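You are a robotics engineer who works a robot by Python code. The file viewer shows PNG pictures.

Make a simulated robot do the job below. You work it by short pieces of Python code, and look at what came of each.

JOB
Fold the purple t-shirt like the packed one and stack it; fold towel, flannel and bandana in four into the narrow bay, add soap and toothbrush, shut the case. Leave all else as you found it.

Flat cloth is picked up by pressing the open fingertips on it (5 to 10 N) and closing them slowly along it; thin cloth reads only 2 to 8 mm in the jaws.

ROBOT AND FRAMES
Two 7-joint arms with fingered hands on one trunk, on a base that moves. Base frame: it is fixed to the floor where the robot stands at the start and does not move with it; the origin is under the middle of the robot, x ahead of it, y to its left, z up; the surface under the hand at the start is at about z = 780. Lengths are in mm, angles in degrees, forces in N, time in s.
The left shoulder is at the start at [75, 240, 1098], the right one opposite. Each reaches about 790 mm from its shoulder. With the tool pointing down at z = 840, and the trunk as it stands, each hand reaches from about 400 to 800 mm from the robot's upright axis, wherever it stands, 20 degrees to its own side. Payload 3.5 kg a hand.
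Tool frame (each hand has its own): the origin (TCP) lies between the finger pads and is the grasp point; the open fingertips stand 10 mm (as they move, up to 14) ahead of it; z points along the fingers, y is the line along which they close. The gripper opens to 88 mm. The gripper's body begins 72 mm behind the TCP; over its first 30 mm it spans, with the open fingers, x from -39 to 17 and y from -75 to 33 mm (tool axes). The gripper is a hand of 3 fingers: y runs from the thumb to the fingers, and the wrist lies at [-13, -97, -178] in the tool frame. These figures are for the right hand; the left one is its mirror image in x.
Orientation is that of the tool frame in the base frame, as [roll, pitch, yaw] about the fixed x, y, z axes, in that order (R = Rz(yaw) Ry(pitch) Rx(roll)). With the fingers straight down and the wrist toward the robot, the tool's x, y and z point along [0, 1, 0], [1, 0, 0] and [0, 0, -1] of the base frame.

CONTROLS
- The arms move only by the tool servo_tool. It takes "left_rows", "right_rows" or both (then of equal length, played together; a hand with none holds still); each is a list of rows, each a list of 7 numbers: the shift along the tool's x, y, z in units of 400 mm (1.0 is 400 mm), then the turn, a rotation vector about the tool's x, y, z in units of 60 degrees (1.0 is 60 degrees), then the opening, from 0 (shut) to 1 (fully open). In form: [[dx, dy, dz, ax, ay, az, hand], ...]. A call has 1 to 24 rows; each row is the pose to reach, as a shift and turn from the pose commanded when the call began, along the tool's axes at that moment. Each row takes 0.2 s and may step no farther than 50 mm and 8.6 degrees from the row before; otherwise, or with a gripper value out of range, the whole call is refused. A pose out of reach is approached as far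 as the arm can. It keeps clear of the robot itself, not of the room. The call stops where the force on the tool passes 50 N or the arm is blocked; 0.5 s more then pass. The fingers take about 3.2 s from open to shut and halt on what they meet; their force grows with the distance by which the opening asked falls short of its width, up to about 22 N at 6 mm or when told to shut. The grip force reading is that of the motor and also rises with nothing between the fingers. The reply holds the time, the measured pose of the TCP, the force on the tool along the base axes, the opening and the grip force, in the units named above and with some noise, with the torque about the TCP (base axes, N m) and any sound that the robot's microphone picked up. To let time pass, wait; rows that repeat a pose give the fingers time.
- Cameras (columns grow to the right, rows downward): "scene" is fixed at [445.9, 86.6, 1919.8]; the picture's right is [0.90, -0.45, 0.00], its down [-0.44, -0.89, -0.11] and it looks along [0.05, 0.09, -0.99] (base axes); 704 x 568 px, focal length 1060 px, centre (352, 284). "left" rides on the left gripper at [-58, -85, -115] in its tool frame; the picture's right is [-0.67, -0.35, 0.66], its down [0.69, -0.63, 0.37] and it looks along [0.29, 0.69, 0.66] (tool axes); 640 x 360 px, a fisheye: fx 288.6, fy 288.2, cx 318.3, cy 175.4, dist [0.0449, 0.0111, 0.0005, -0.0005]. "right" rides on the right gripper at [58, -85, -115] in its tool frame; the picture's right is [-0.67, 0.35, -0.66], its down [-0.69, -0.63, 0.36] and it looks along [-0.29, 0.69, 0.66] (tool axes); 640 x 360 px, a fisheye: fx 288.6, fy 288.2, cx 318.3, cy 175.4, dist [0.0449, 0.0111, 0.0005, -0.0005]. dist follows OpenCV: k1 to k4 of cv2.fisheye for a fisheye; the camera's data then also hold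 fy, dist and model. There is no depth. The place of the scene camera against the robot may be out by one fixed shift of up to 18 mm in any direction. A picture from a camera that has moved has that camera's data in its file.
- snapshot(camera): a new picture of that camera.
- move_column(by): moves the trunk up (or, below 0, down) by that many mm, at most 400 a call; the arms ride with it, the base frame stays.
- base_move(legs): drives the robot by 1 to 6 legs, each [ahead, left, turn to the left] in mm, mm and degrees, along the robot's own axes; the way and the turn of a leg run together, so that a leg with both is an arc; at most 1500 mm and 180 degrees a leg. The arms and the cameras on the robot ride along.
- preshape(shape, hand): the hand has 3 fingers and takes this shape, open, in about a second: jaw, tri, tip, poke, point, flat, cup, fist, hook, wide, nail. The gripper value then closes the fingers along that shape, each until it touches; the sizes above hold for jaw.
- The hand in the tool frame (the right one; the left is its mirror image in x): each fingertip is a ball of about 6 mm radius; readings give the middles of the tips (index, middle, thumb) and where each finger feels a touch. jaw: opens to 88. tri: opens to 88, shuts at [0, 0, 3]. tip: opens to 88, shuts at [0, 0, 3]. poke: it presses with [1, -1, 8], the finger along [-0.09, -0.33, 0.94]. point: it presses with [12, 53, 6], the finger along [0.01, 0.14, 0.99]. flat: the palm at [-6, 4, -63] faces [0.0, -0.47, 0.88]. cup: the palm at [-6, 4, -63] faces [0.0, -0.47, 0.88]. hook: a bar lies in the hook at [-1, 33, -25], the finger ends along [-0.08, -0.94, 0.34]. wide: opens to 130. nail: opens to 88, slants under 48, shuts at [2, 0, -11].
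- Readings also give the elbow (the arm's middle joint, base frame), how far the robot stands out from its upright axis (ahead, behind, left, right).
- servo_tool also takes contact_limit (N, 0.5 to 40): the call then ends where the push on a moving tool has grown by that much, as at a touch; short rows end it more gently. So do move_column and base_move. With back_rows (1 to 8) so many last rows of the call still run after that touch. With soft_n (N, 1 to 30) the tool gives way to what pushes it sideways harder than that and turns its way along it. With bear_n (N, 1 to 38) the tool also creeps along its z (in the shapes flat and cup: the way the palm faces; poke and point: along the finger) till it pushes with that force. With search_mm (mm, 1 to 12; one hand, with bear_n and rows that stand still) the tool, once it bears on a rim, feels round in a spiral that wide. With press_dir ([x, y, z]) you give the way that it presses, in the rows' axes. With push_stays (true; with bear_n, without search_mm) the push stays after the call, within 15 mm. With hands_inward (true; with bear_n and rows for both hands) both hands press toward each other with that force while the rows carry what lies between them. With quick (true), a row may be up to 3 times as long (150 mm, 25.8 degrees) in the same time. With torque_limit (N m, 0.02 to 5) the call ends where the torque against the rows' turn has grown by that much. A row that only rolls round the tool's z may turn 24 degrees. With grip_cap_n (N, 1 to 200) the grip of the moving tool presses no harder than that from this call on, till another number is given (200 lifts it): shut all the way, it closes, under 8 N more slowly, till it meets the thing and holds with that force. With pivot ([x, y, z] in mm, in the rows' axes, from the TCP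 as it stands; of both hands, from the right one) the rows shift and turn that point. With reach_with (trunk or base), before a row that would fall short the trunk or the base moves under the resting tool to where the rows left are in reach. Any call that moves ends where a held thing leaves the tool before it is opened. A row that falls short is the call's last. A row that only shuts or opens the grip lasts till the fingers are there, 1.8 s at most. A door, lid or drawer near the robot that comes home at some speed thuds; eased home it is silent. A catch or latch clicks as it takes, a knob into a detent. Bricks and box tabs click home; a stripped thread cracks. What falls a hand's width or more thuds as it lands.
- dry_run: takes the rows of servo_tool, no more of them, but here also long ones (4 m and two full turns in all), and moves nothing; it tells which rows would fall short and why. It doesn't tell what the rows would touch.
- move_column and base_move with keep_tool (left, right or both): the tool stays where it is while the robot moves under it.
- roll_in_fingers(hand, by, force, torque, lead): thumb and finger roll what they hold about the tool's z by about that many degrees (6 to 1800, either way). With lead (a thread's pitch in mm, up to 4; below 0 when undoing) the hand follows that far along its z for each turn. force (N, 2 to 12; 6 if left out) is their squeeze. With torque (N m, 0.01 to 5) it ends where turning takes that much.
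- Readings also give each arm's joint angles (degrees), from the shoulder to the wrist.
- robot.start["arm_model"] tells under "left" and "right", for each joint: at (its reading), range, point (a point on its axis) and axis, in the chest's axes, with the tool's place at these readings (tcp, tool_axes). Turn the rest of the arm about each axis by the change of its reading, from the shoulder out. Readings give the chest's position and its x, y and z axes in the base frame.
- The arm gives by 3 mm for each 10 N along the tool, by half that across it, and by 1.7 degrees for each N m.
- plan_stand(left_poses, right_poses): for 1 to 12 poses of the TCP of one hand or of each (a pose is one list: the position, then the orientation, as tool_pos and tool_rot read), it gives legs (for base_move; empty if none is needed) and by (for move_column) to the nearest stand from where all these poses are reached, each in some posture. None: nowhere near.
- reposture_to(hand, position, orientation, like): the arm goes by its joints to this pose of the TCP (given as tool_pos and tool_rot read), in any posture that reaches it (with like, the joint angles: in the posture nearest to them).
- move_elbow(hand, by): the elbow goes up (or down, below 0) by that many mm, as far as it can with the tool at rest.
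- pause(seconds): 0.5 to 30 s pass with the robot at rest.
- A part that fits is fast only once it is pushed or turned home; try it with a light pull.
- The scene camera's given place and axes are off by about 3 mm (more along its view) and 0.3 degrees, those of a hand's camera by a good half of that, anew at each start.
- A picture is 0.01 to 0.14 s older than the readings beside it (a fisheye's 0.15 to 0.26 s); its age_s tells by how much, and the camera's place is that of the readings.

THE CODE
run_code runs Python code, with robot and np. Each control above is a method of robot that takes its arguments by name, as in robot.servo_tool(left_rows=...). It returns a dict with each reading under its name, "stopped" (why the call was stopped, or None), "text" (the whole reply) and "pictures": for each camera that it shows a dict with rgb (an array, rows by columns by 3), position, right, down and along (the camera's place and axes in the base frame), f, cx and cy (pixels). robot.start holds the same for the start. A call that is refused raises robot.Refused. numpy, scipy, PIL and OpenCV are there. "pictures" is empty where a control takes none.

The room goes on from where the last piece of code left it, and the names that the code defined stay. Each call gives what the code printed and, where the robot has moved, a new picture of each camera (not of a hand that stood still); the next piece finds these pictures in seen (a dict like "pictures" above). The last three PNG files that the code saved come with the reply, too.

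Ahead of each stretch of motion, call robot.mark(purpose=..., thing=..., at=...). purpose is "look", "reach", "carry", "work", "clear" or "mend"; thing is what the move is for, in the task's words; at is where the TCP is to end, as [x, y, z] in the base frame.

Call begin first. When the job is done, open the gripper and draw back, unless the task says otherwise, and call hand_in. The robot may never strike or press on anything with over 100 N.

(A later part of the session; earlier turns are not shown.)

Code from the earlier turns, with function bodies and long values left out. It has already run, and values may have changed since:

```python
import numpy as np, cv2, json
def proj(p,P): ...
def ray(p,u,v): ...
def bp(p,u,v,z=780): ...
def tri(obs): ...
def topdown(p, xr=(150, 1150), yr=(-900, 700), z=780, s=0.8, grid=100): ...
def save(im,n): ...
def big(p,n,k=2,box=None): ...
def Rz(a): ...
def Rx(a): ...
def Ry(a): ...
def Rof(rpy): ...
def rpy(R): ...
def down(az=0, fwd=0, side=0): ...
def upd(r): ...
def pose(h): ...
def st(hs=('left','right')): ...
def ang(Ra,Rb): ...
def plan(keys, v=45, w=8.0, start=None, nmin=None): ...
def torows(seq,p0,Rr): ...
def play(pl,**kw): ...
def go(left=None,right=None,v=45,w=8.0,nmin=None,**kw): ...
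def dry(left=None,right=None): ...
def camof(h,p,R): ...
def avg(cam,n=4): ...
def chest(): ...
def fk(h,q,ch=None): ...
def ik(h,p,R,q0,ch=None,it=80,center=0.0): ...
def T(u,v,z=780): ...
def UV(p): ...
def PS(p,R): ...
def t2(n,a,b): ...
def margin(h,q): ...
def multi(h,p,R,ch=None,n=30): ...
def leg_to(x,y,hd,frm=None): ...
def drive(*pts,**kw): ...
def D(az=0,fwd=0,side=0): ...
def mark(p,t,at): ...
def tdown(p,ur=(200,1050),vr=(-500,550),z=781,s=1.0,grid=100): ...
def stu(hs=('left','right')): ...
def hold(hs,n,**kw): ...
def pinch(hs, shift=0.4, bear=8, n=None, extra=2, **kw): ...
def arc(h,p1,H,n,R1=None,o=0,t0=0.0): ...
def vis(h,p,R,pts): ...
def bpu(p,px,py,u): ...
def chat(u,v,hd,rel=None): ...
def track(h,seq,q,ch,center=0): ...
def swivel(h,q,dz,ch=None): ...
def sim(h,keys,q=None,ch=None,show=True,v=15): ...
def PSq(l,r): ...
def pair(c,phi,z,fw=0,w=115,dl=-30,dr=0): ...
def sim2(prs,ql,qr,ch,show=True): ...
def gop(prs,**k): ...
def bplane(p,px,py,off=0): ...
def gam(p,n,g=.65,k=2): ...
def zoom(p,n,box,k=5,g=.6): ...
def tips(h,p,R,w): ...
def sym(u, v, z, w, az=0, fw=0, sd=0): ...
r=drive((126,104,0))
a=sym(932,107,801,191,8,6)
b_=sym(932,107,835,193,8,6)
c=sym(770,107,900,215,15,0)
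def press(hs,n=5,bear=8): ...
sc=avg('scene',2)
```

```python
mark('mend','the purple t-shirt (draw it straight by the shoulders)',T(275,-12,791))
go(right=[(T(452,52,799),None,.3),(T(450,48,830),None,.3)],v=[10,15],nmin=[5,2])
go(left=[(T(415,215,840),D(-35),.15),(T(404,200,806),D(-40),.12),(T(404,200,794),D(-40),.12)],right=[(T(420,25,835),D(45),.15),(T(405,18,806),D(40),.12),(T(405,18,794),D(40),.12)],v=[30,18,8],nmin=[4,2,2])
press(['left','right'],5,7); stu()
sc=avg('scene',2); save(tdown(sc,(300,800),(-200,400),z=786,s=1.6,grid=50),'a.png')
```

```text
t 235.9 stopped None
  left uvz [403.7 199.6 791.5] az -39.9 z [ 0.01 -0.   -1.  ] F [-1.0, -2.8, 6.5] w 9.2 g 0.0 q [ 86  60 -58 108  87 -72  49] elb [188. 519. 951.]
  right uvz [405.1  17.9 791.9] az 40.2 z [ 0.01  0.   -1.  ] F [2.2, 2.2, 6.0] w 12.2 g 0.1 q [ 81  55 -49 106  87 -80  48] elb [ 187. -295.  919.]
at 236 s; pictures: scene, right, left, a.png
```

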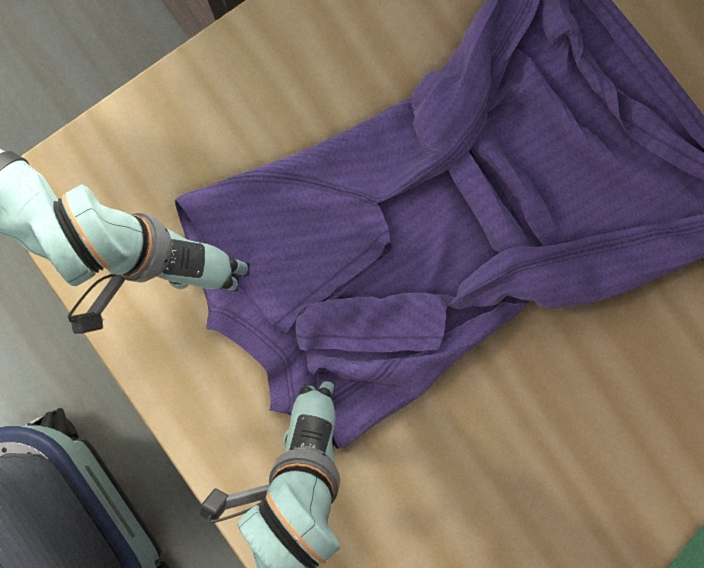

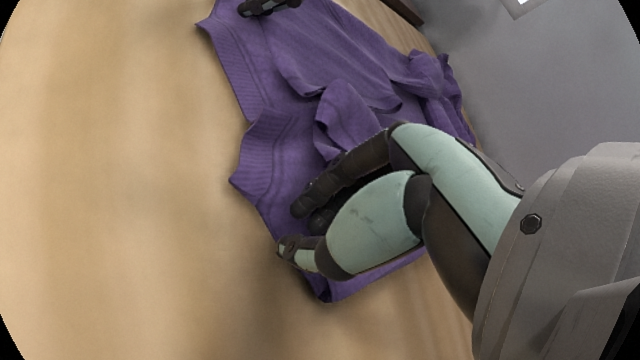

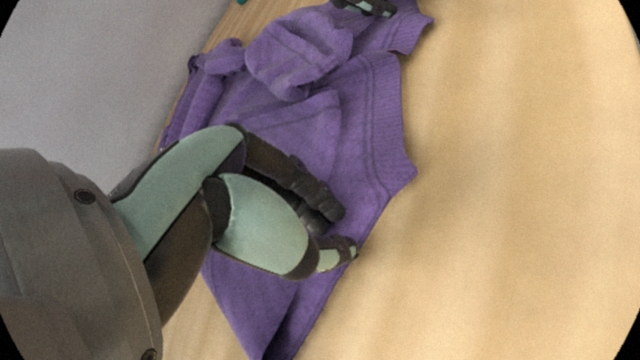

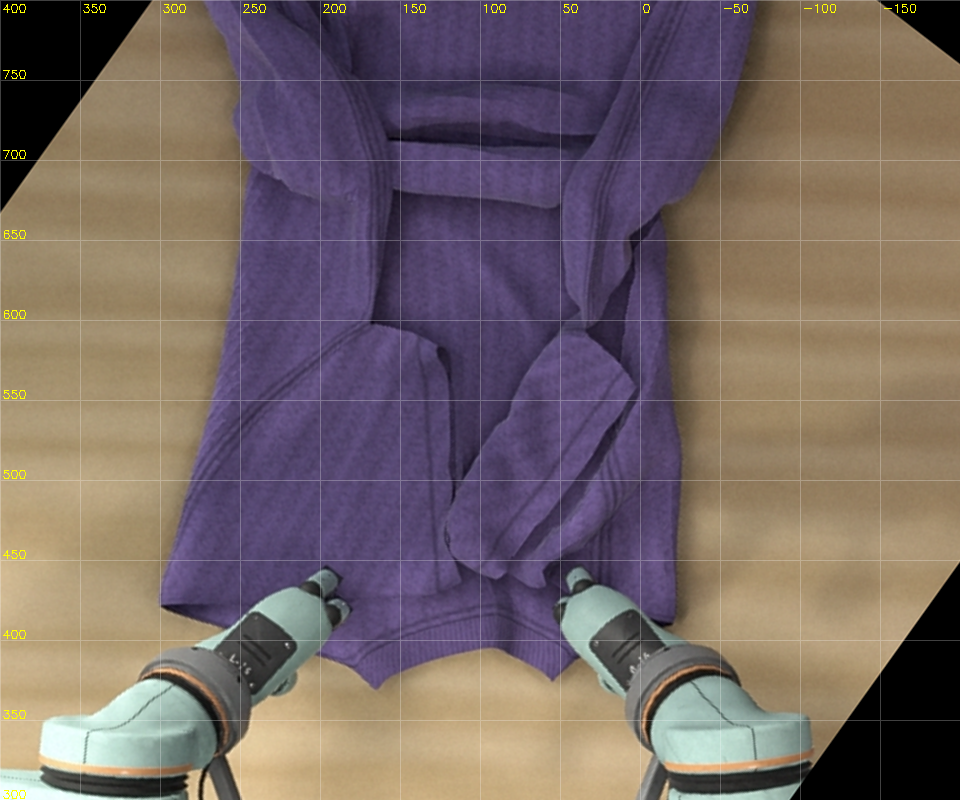

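```python
zl,zr=pose('left')[0][2],pose('right')[0][2]
go(left=[(T(385,202,zl),None,None),(T(277,203,zl),None,None)],right=[(T(385,-12,zr),None,None),(T(280,-19,zr),None,None)],v=[9,12],bear_n=7); stu()
sc=avg('scene',2); save(tdown(sc,(150,1000),(-250,450),z=786,s=1.3,grid=50),'a.png')
```

```text
t 239.4 stopped None
  left uvz [277.9 203.2 791.4] az -39.9 z [ 0.  0. -1.] F [-0.4, -3.1, 5.7] w 10.2 g 0.2 q [ 83  70 -58 137  81 -79  73] elb [156. 557. 964.]
  right uvz [280.5 -18.9 792.1] az 40.2 z [ 0.01  0.   -1.  ] F [3.6, 0.6, 7.3] w 12.2 g 0.1 q [ 72  71 -46 136  84 -81  65] elb [ 127. -365.  939.]
at 240 s; pictures: scene, right, left, a.png
```

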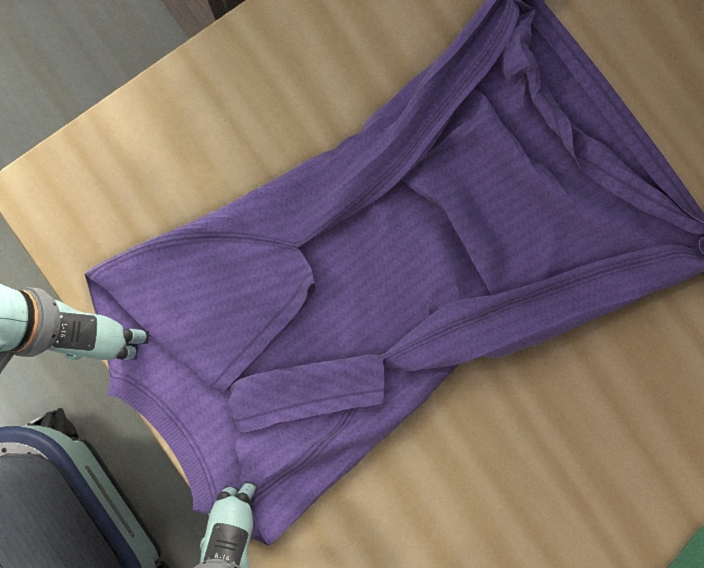

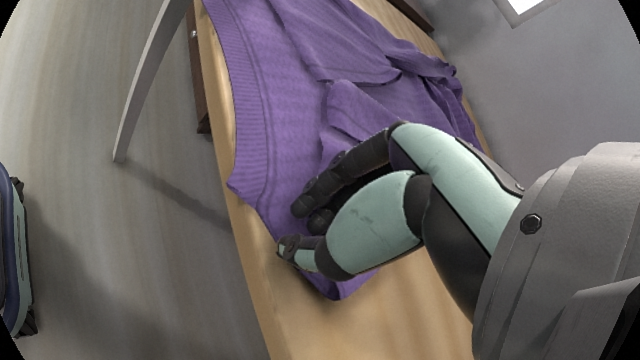

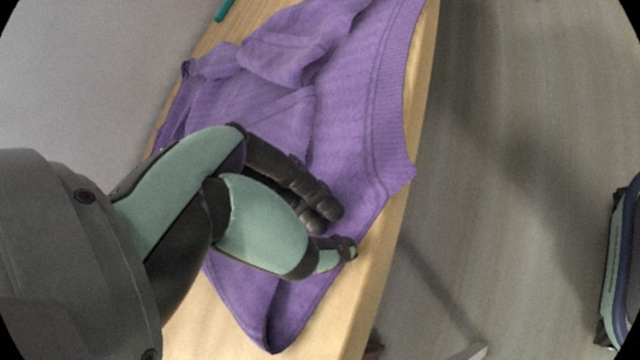

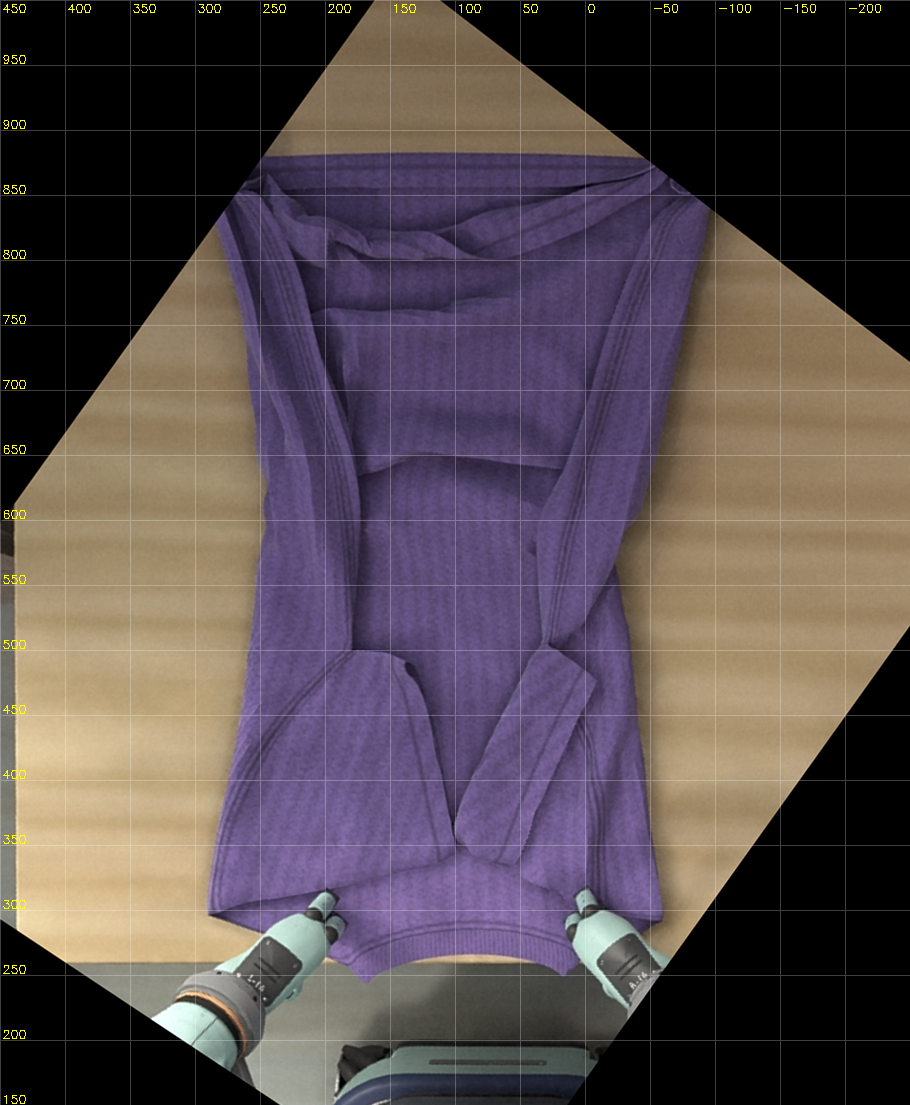

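```python
mark('mend','the purple t-shirt (hem corners)',T(830,-75,860))
go(left=[(T(285,205,825),None,.15),(T(420,250,880),D(-20),.35),(T(510,272,870),D(-15),.38)],right=[(T(287,-20,825),None,.15),(T(420,-55,880),D(20),.35),(T(510,-72,870),D(15),.38)],v=[14,35,35]); 
drive((122,100,0)); stu()
Lh=avg('left',8); Rh=avg('right',5)
def gim(im,g=.6): return (255*((im/np.percentile(im,99.5)).clip(0,1))**g).astype(np.uint8)
save(gim(tdown(Lh,(740,940),(130,370),z=790,s=4,grid=50)),'a.png'); save(gim(tdown(Rh,(740,940),(-170,70),z=790,s=4,grid=50)),'b.png')
```

```text
base uv [121.9  99.8] -0.5 None
t 245.1 stopped None
  left uvz [826.2 262.4 868.3] az -15.3 z [-0. -0. -1.] F [-2.1, -3.7, 1.1] w 30.9 g 0.1 q [ 97  59 -57  85  93 -83  58] elb [523. 489. 994.]
  right uvz [826.2 -82.2 867.8] az 14.8 z [-0. -0. -1.] F [0.6, -0.6, 0.8] w 33.7 g 0.0 q [ 93  56 -49  84  91 -88  57] elb [ 519. -296.  974.]
at 245 s; pictures: scene, right, left, a.png, b.png
```

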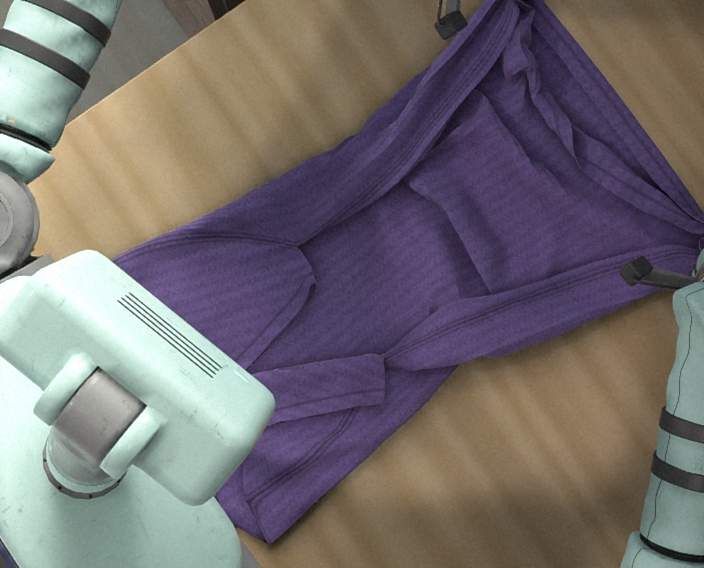

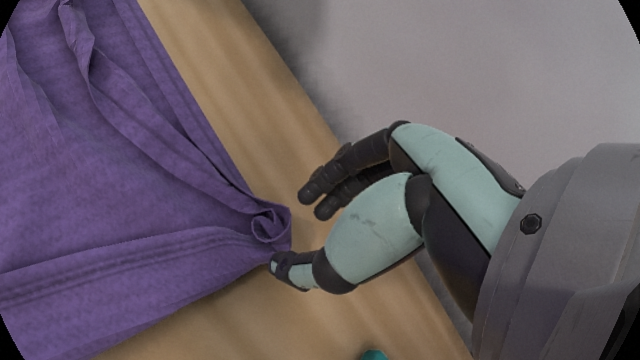

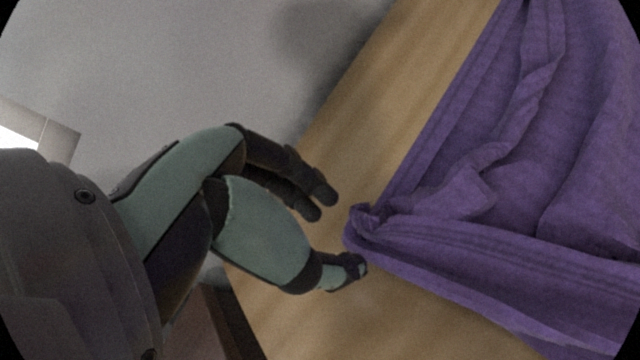

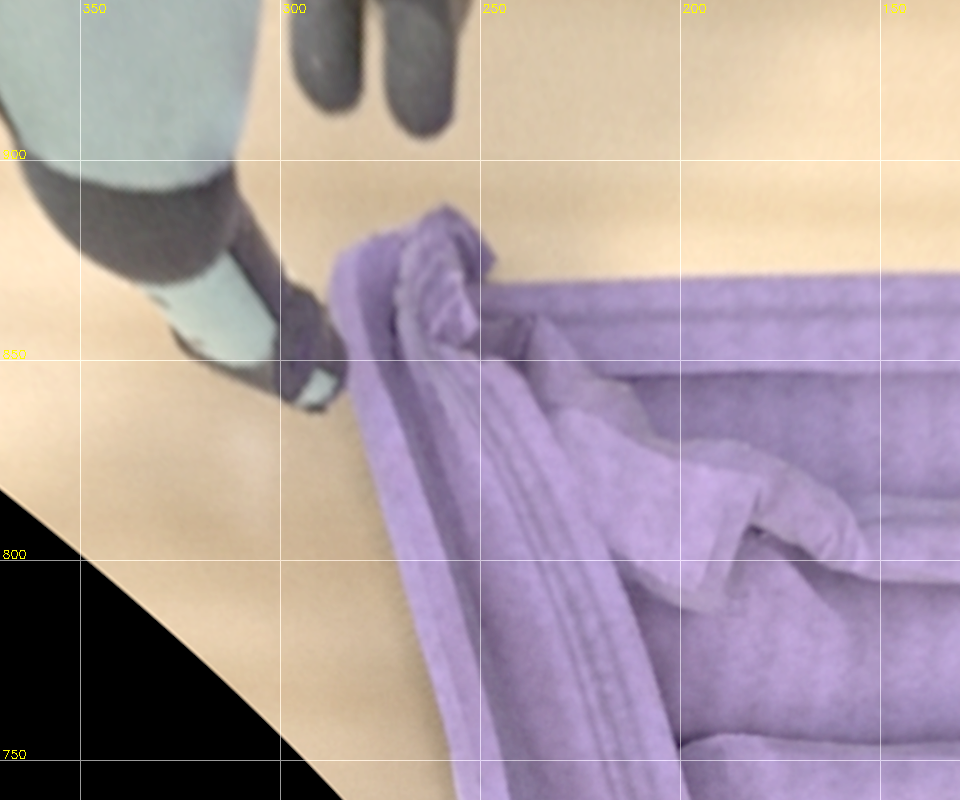

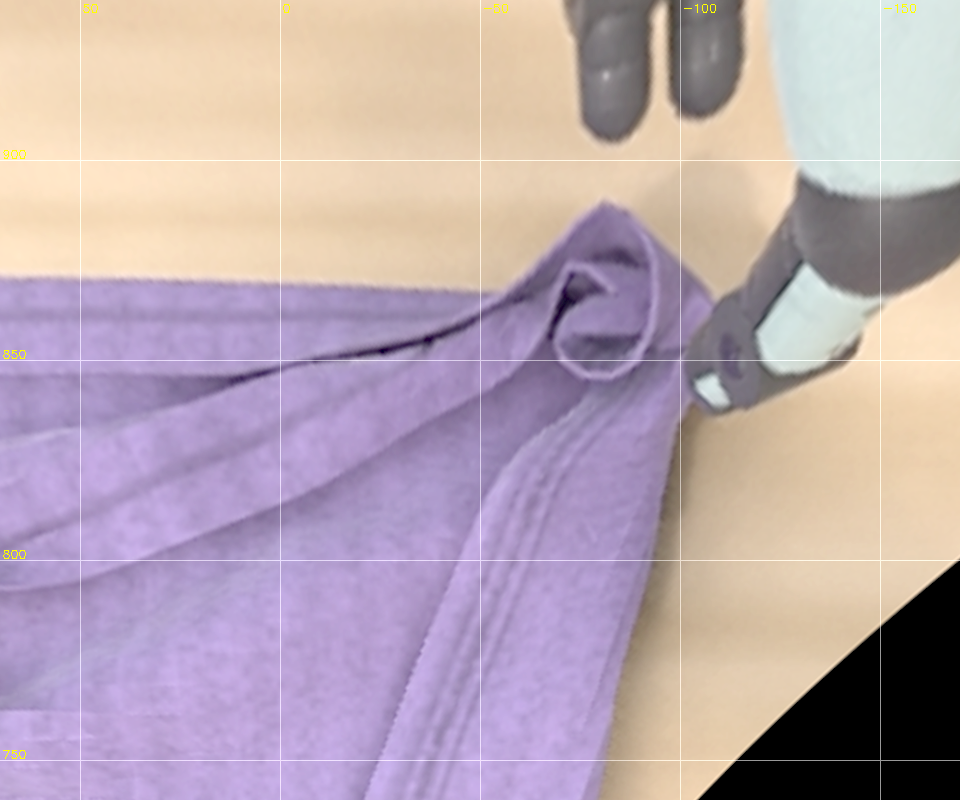

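```python
go(left=[(T(838,252,820),D(-45),.38),(T(838,252,797),D(-48),.38)],right=[(T(836,-72,820),D(45),.38),(T(836,-72,797),D(48),.38)],v=[18,9])
press(['left','right'],6); pinch(['left','right'],shift=0); stu()
gop([sym(800,92,880,190,45,0),sym(740,92,975,218,45,0)],v=20); stu()
```

```text
t 251.8 stopped None
  left uvz [838.5 252.3 791.3] az -48.1 z [-0.  0. -1.] F [-2.9, -3.6, 9.3] w 7.5 g 22.0 q [ 87  51 -49  70 105 -74   5] elb [529. 469. 936.]
  right uvz [836.5 -71.6 791.2] az 48.0 z [-0.  0. -1.] F [1.0, 0.2, 7.5] w 7.8 g 22.4 q [ 84  48 -42  68 103 -79   4] elb [ 522. -274.  920.]
t 254.7 stopped None
  left uvz [740.2 309.3 972.8] az -45.1 z [-0. -0. -1.] F [-1.3, -2.7, -0.3] w 5.8 g 22.3 q [ 98  75 -45  93 126 -93  27] elb [ 472.  547. 1032.]
  right uvz [ 740.6 -125.3  972.3] az 45.4 z [ 0. -0. -1.] F [1.4, 3.5, 1.3] w 4.1 g 21.9 q [ 95  71 -38  91 125 -98  27] elb [ 472. -351. 1017.]
at 255 s; pictures: scene, right, left
```

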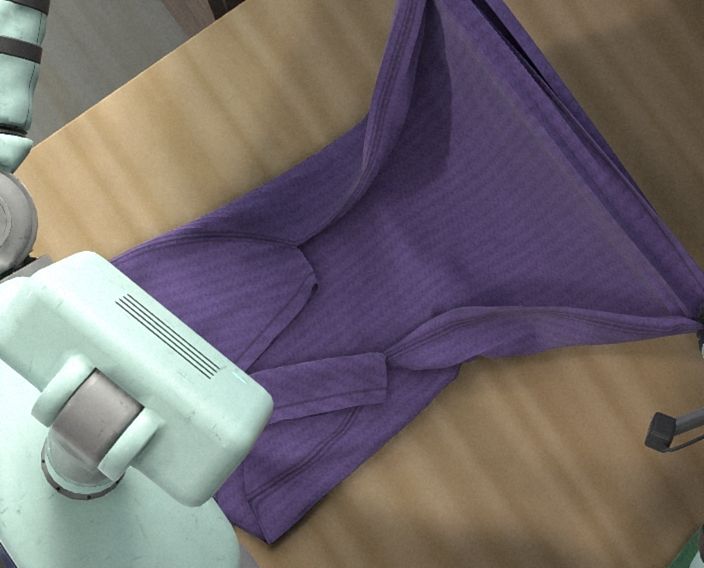

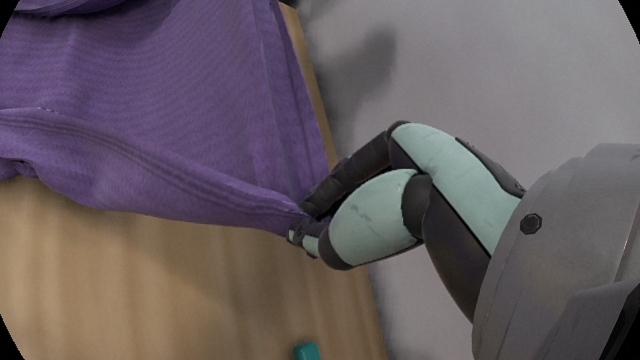

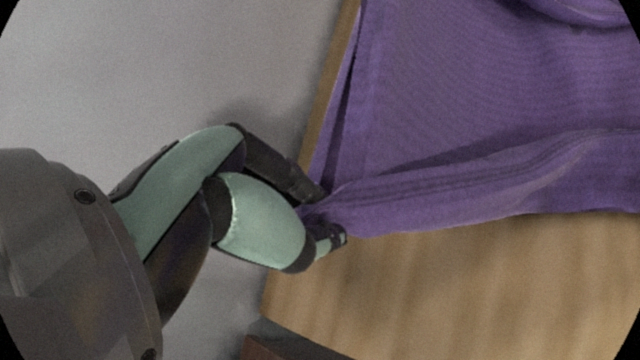

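```python
mark('mend','the purple t-shirt (fold the hem corners in)',T(898,130,803))
gop([sym(850,92,865,218,45,10),sym(900,92,801,218,45,15)],v=[22,15]); stu()
s1=avg('scene',1)
Rl=pose('left')[1]
go(left=[(T(897,262,848),None,0),(T(896,214,880),None,0),(T(897,168,842),None,0),(T(899,130,803),None,0)],v=16); stu(['left'])
sc=avg('scene',2); save(tdown(sc,(150,1000),(-250,450),z=786,s=1.3,grid=50),'a.png'); save(s1['rgb'],'b.png')
```

```text
t 257.8 stopped None
  left uvz [900.5 310.4 801.2] az -46.0 z [ 0.25  0.04 -0.97] F [0.9, -4.0, 3.2] w 5.8 g 21.8 q [ 83  51 -41  63  96 -61 -11] elb [522. 478. 923.]
  right uvz [ 900.2 -127.1  800.3] az 45.6 z [ 0.25  0.04 -0.97] F [0.4, 2.9, 1.7] w 4.1 g 21.8 q [ 82  48 -35  60  94 -65 -13] elb [ 518. -278.  912.]
t 261.9 stopped None
  left uvz [900.  129.8 802.6] az -45.9 z [ 0.25  0.04 -0.97] F [-0.2, 1.4, 4.5] w 5.8 g 21.9 q [ 94  33 -52  58  80 -58  10] elb [559. 375. 933.]
at 262 s; pictures: scene, right, left, a.png, b.png
```

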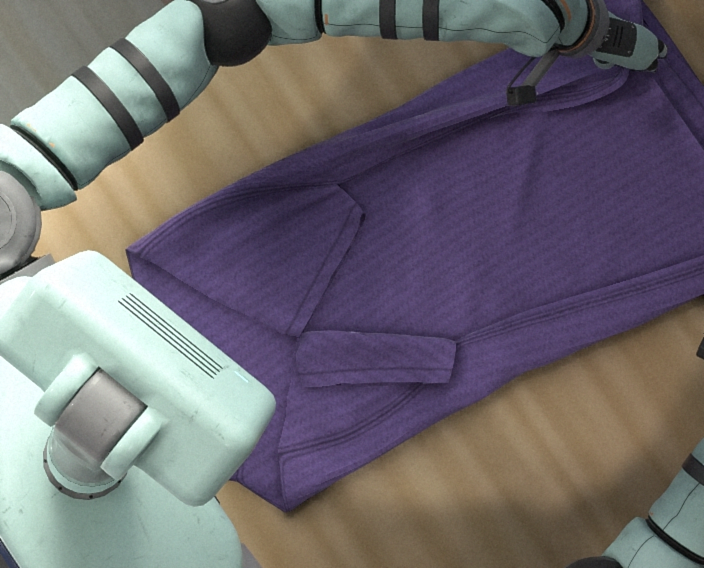

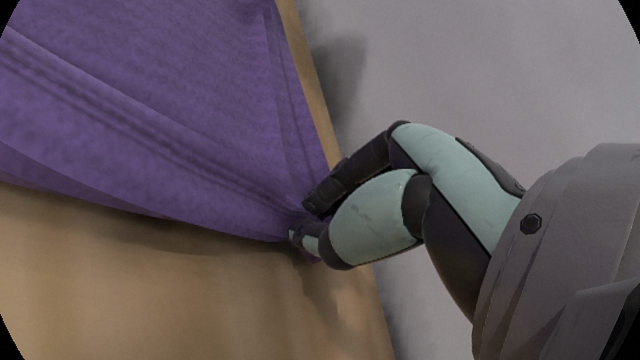

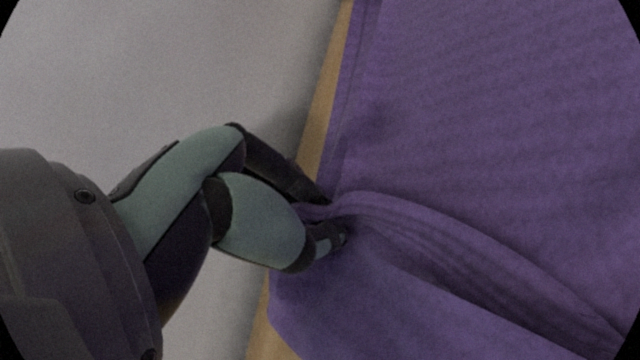

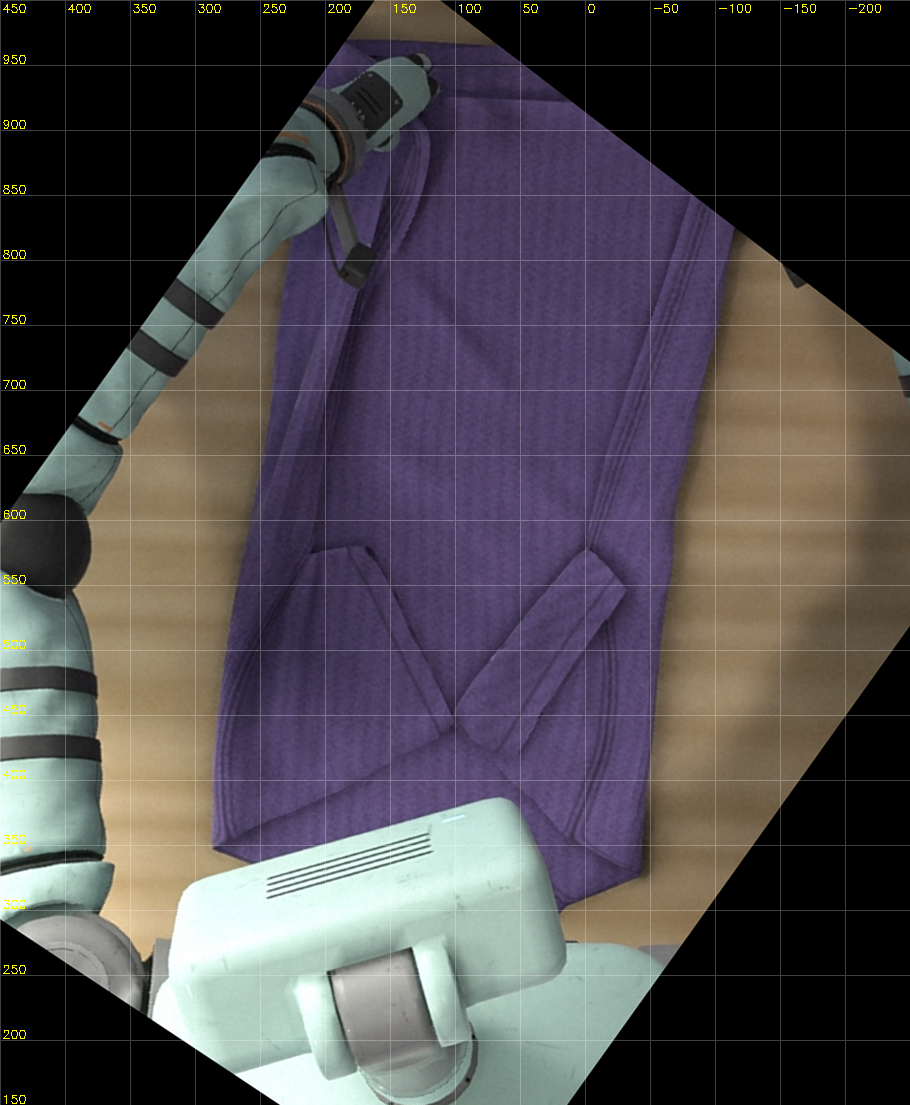

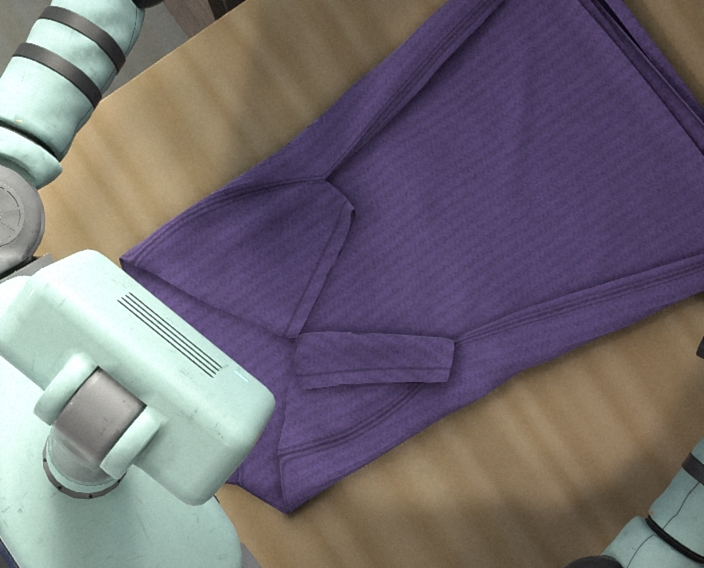

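```python
go(left=[(T(900,128,803),None,.28),(T(897,130,835),None,.33),(T(850,250,900),D(-25),.38)],v=[10,14,35],nmin=[5,3,3])
go(right=[(T(897,-80,848),None,0),(T(896,-32,880),None,0),(T(897,14,842),None,0),(T(899,52,803),None,0)],v=16); stu(['right'])
sc=avg('scene',2); save(tdown(sc,(150,1000),(-250,450),z=786,s=1.3,grid=50),'a.png')
```

```text
t 270.7 stopped None
  right uvz [897.7  52.4 804.2] az 45.5 z [ 0.25  0.04 -0.97] F [0.4, -0.6, 2.1] w 3.7 g 21.6 q [ 91  31 -44  58  76 -63   8] elb [ 552. -182.  919.]
at 271 s; pictures: scene, right, left, a.png
```

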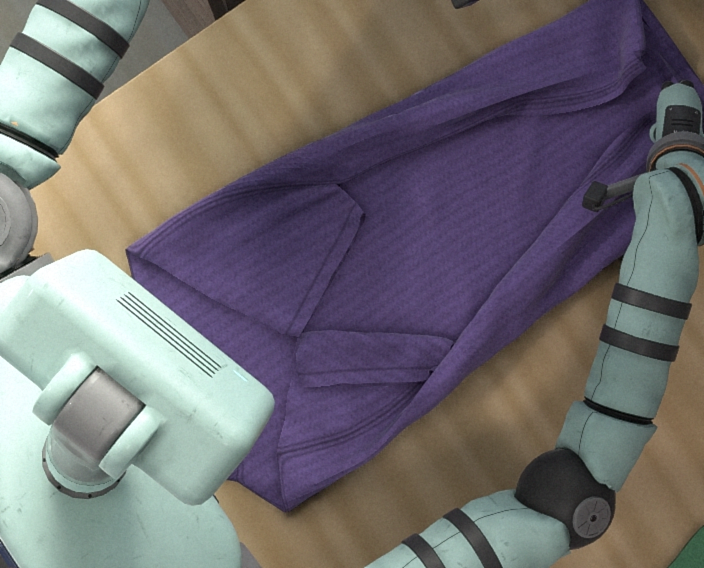

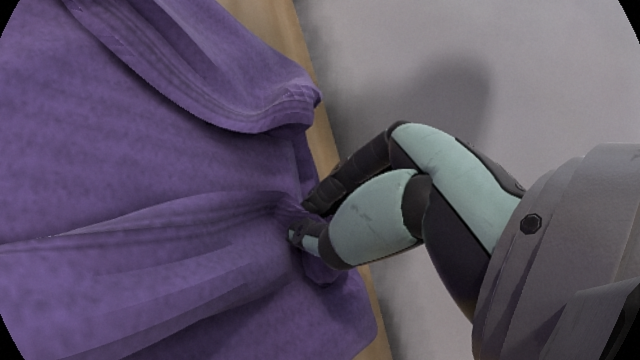

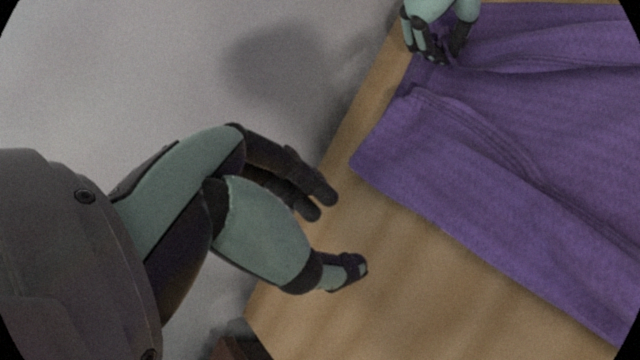

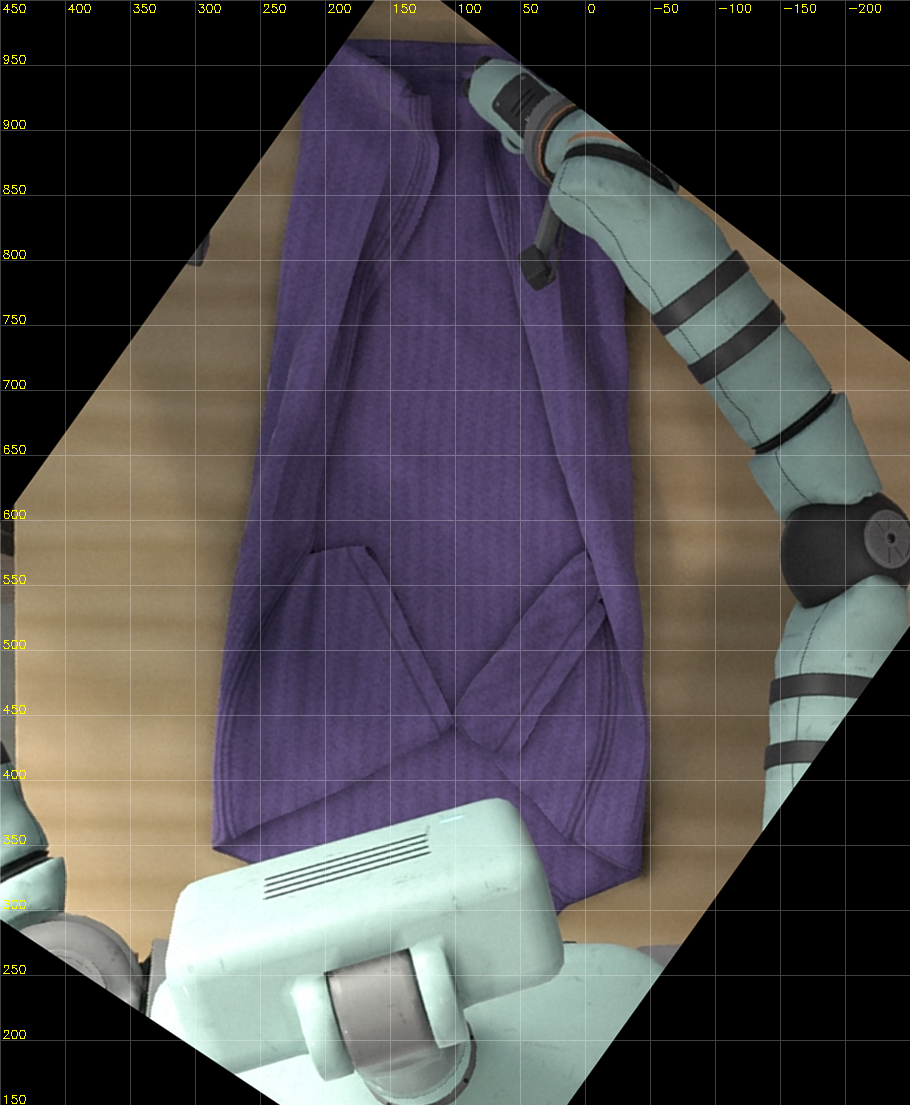

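```python
go(right=[(T(899,55,804),None,.28),(T(896,53,835),None,.33),(T(740,20,900),D(60),.38)],left=[None,None,(T(740,250,910),D(-55),.38)],v=[10,14,35],nmin=[5,3,3])
mark('mend','the purple t-shirt (lay the right sleeve across)',T(485,20,800))
drive((-125,100,0)); stu()
sc=avg('scene',3); save(gim(tdown(sc,(230,1000),(-150,350),z=790,s=1.5,grid=50),.8),'a.png')
save(gim(tdown(avg('right',3),(300,650),(-120,230),z=792,s=2.5,grid=50),.8),'b.png')
```

```text
base uv [-120.8   97. ] 0.0 None
t 277.4 stopped None
  left uvz [493.4 259.1 909.6] az -53.9 z [-0.  0. -1.] F [-0.4, -2.7, 1.9] w 31.3 g 0.1 q [ 91  65 -42  96 119 -89  22] elb [248. 530. 987.]
  right uvz [496.4  28.1 898.5] az 60.9 z [ 0. -0. -1.] F [1.4, -0.5, 1.3] w 30.9 g 0.0 q [ 93  52 -42  92 114 -92  24] elb [ 290. -269.  967.]
at 277 s; pictures: scene, right, left, a.png, b.png
```

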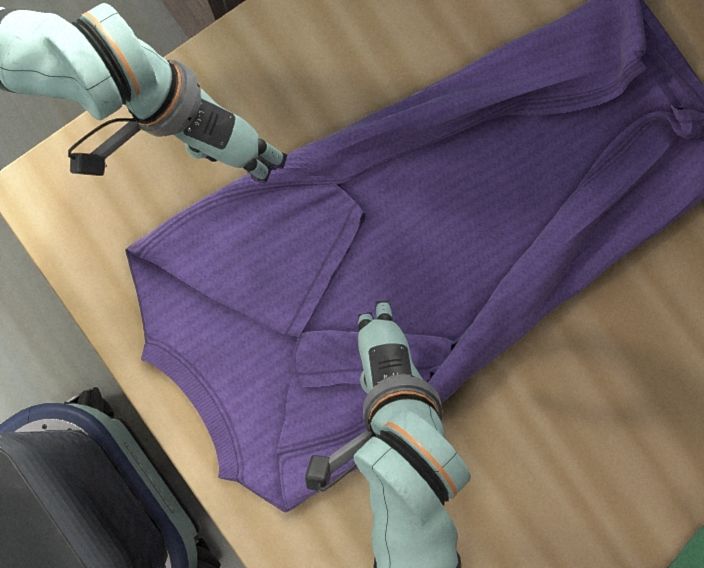

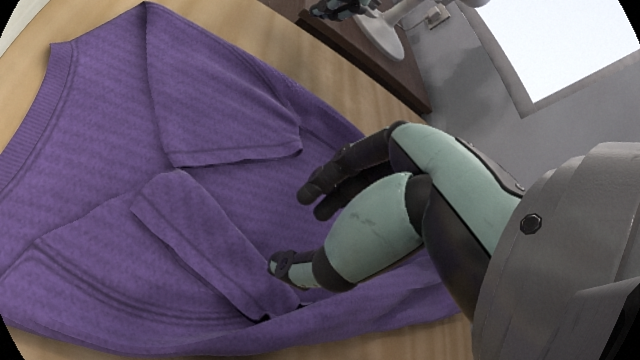

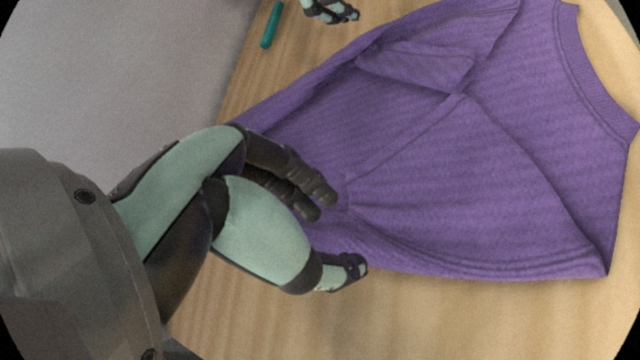

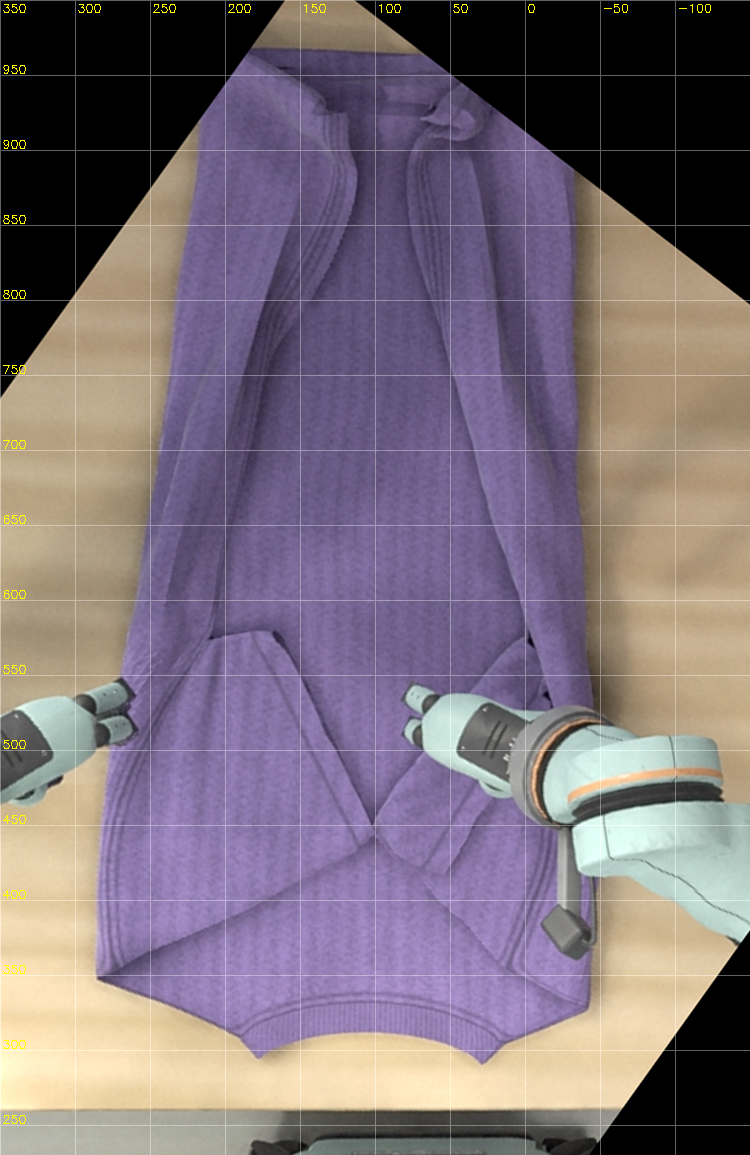

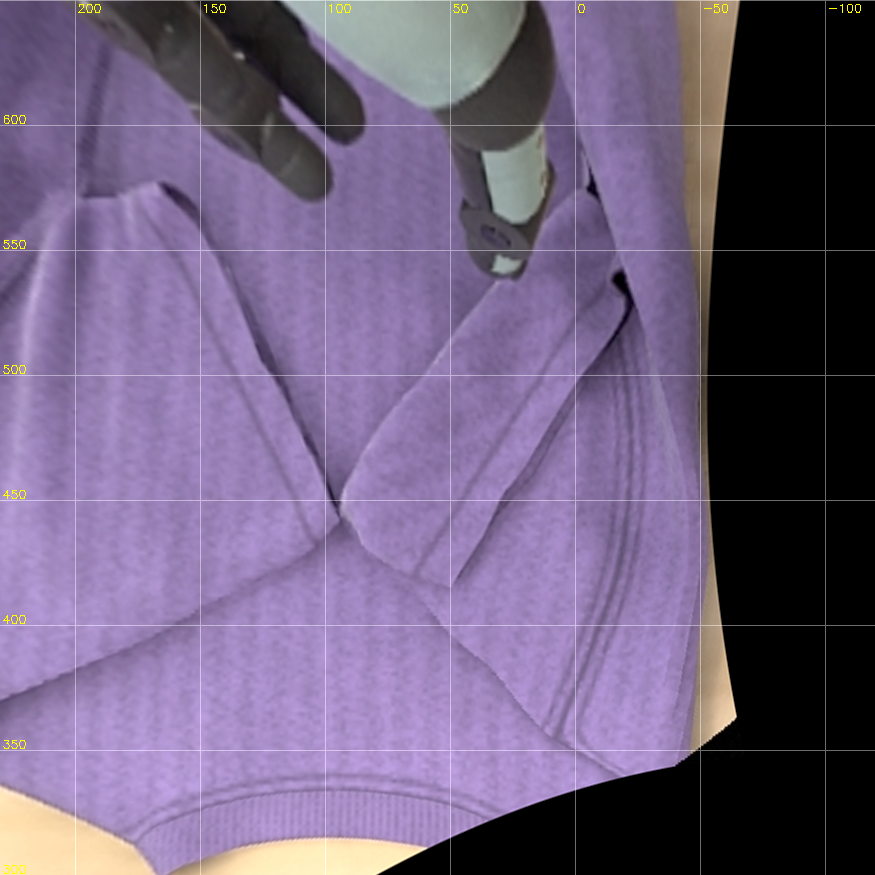

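```python
go(right=[(T(503,24,835),D(55),.34),(T(503,24,797),D(55),.34)],v=[25,12])
press(['right'],5,7); pinch(['right'],shift=0,bear=7); stu(['right'])
go(right=[(T(510,-5,850),None,0),(T(522,-22,925),None,0)],v=20); stu(['right'])
```

```text
t 283.5 stopped None
  right uvz [502.7  24.4 794.4] az 55.0 z [ 0.  0. -1.] F [1.5, 0.0, 7.0] w 6.1 g 21.9 q [ 81  50 -44  95  97 -80  24] elb [ 275. -279.  907.]
t 285.7 stopped None
  right uvz [521.9 -22.2 922.9] az 55.1 z [ 0.  0. -1.] F [1.4, 0.3, 0.0] w 4.8 g 22.0 q [ 95  56 -41  87 117 -94  23] elb [ 281. -288.  985.]
at 286 s; pictures: scene, right
```

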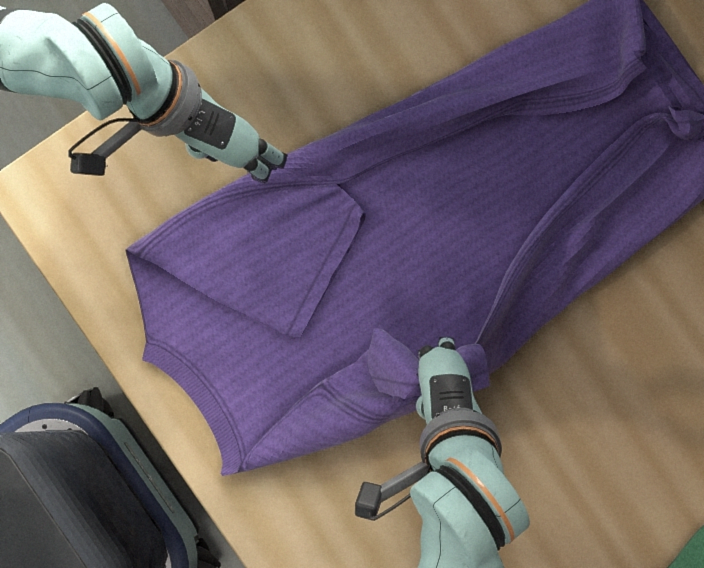

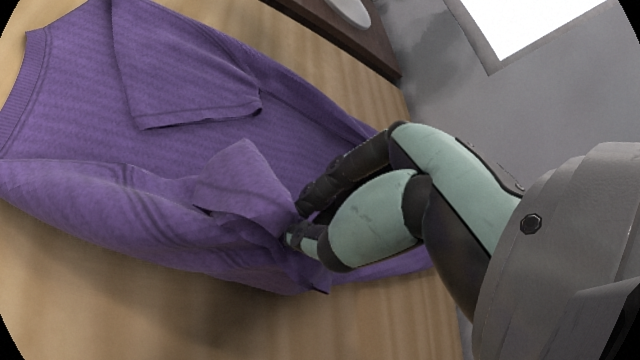

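```python
go(right=[(T(524,40,868),None,0),(T(528,108,806),None,0)],v=18); stu(['right'])
sc=avg('scene',2); save(gim(tdown(sc,(230,1000),(-150,350),z=790,s=1.5,grid=50),.8),'a.png')
```

```text
t 288.4 stopped None
  right uvz [528.3 108.2 805.9] az 55.1 z [-0. -0. -1.] F [1.6, 0.0, 1.8] w 4.8 g 21.4 q [ 91  36 -50  81  94 -80  26] elb [ 309. -202.  923.]
at 289 s; pictures: scene, right, a.png
```

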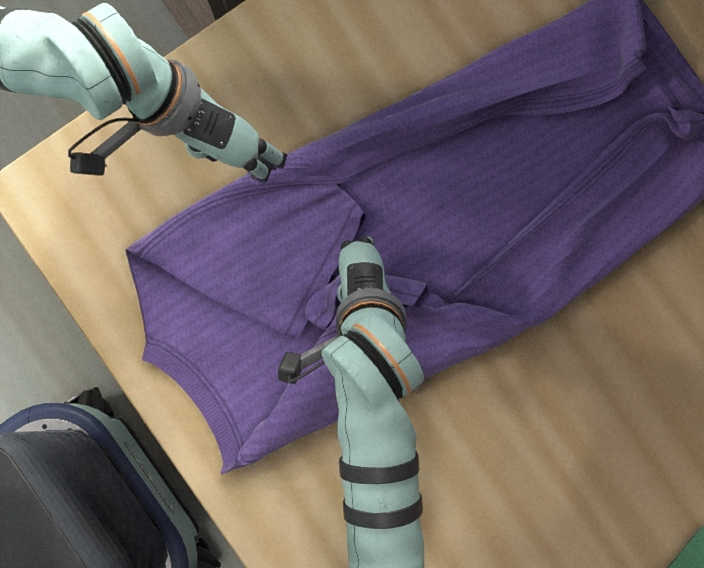

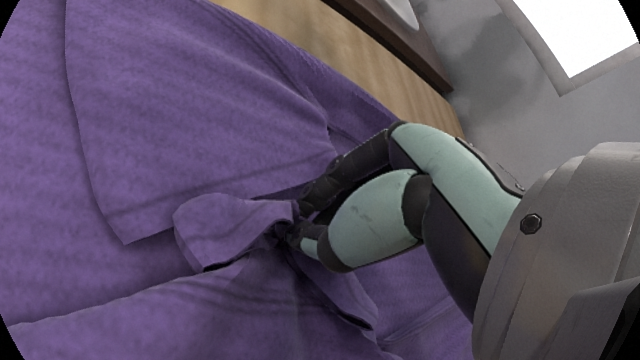

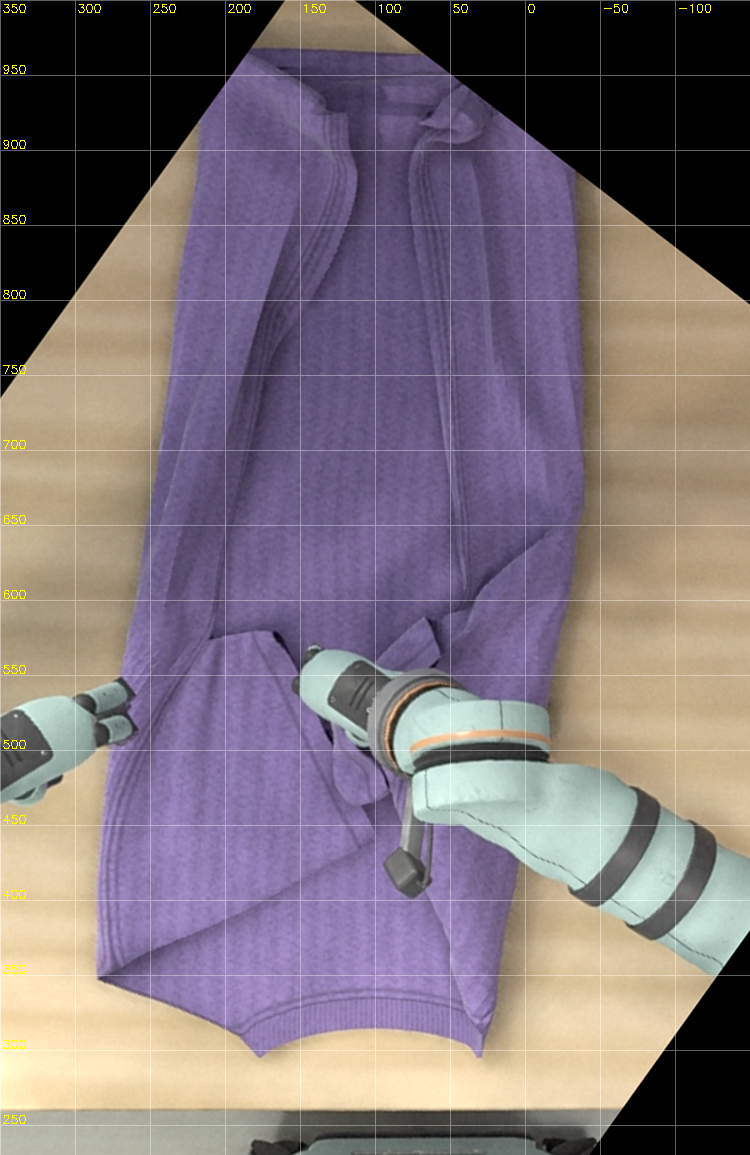

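```python
go(right=[(T(505,45,855),None,0),(T(478,-30,885),None,0),(T(474,-95,835),None,0)],v=22); stu(['right'])
s1=avg('scene',1); save(s1['rgb'],'b.png')
go(right=[(T(470,-35,878),None,0),(T(470,15,845),None,0),(T(472,62,806),None,0)],v=18); stu(['right'])
sc=avg('scene',2); save(gim(tdown(sc,(230,1000),(-150,350),z=790,s=1.5,grid=50),.8),'a.png')
```

```text
t 291.5 stopped None
  right uvz [473.7 -95.3 834.5] az 55.1 z [ 0.  0. -1.] F [2.6, 0.2, 0.4] w 4.8 g 22.0 q [ 74  70 -36 103 113 -81  15] elb [ 213. -364.  942.]
t 294.9 stopped None
  right uvz [472.   62.  805.5] az 55.1 z [-0. -0. -1.] F [2.0, 0.9, 1.2] w 4.8 g 22.3 q [ 84  48 -48 101  94 -82  35] elb [ 284. -266.  916.]
at 295 s; pictures: scene, right, b.png, a.png
```

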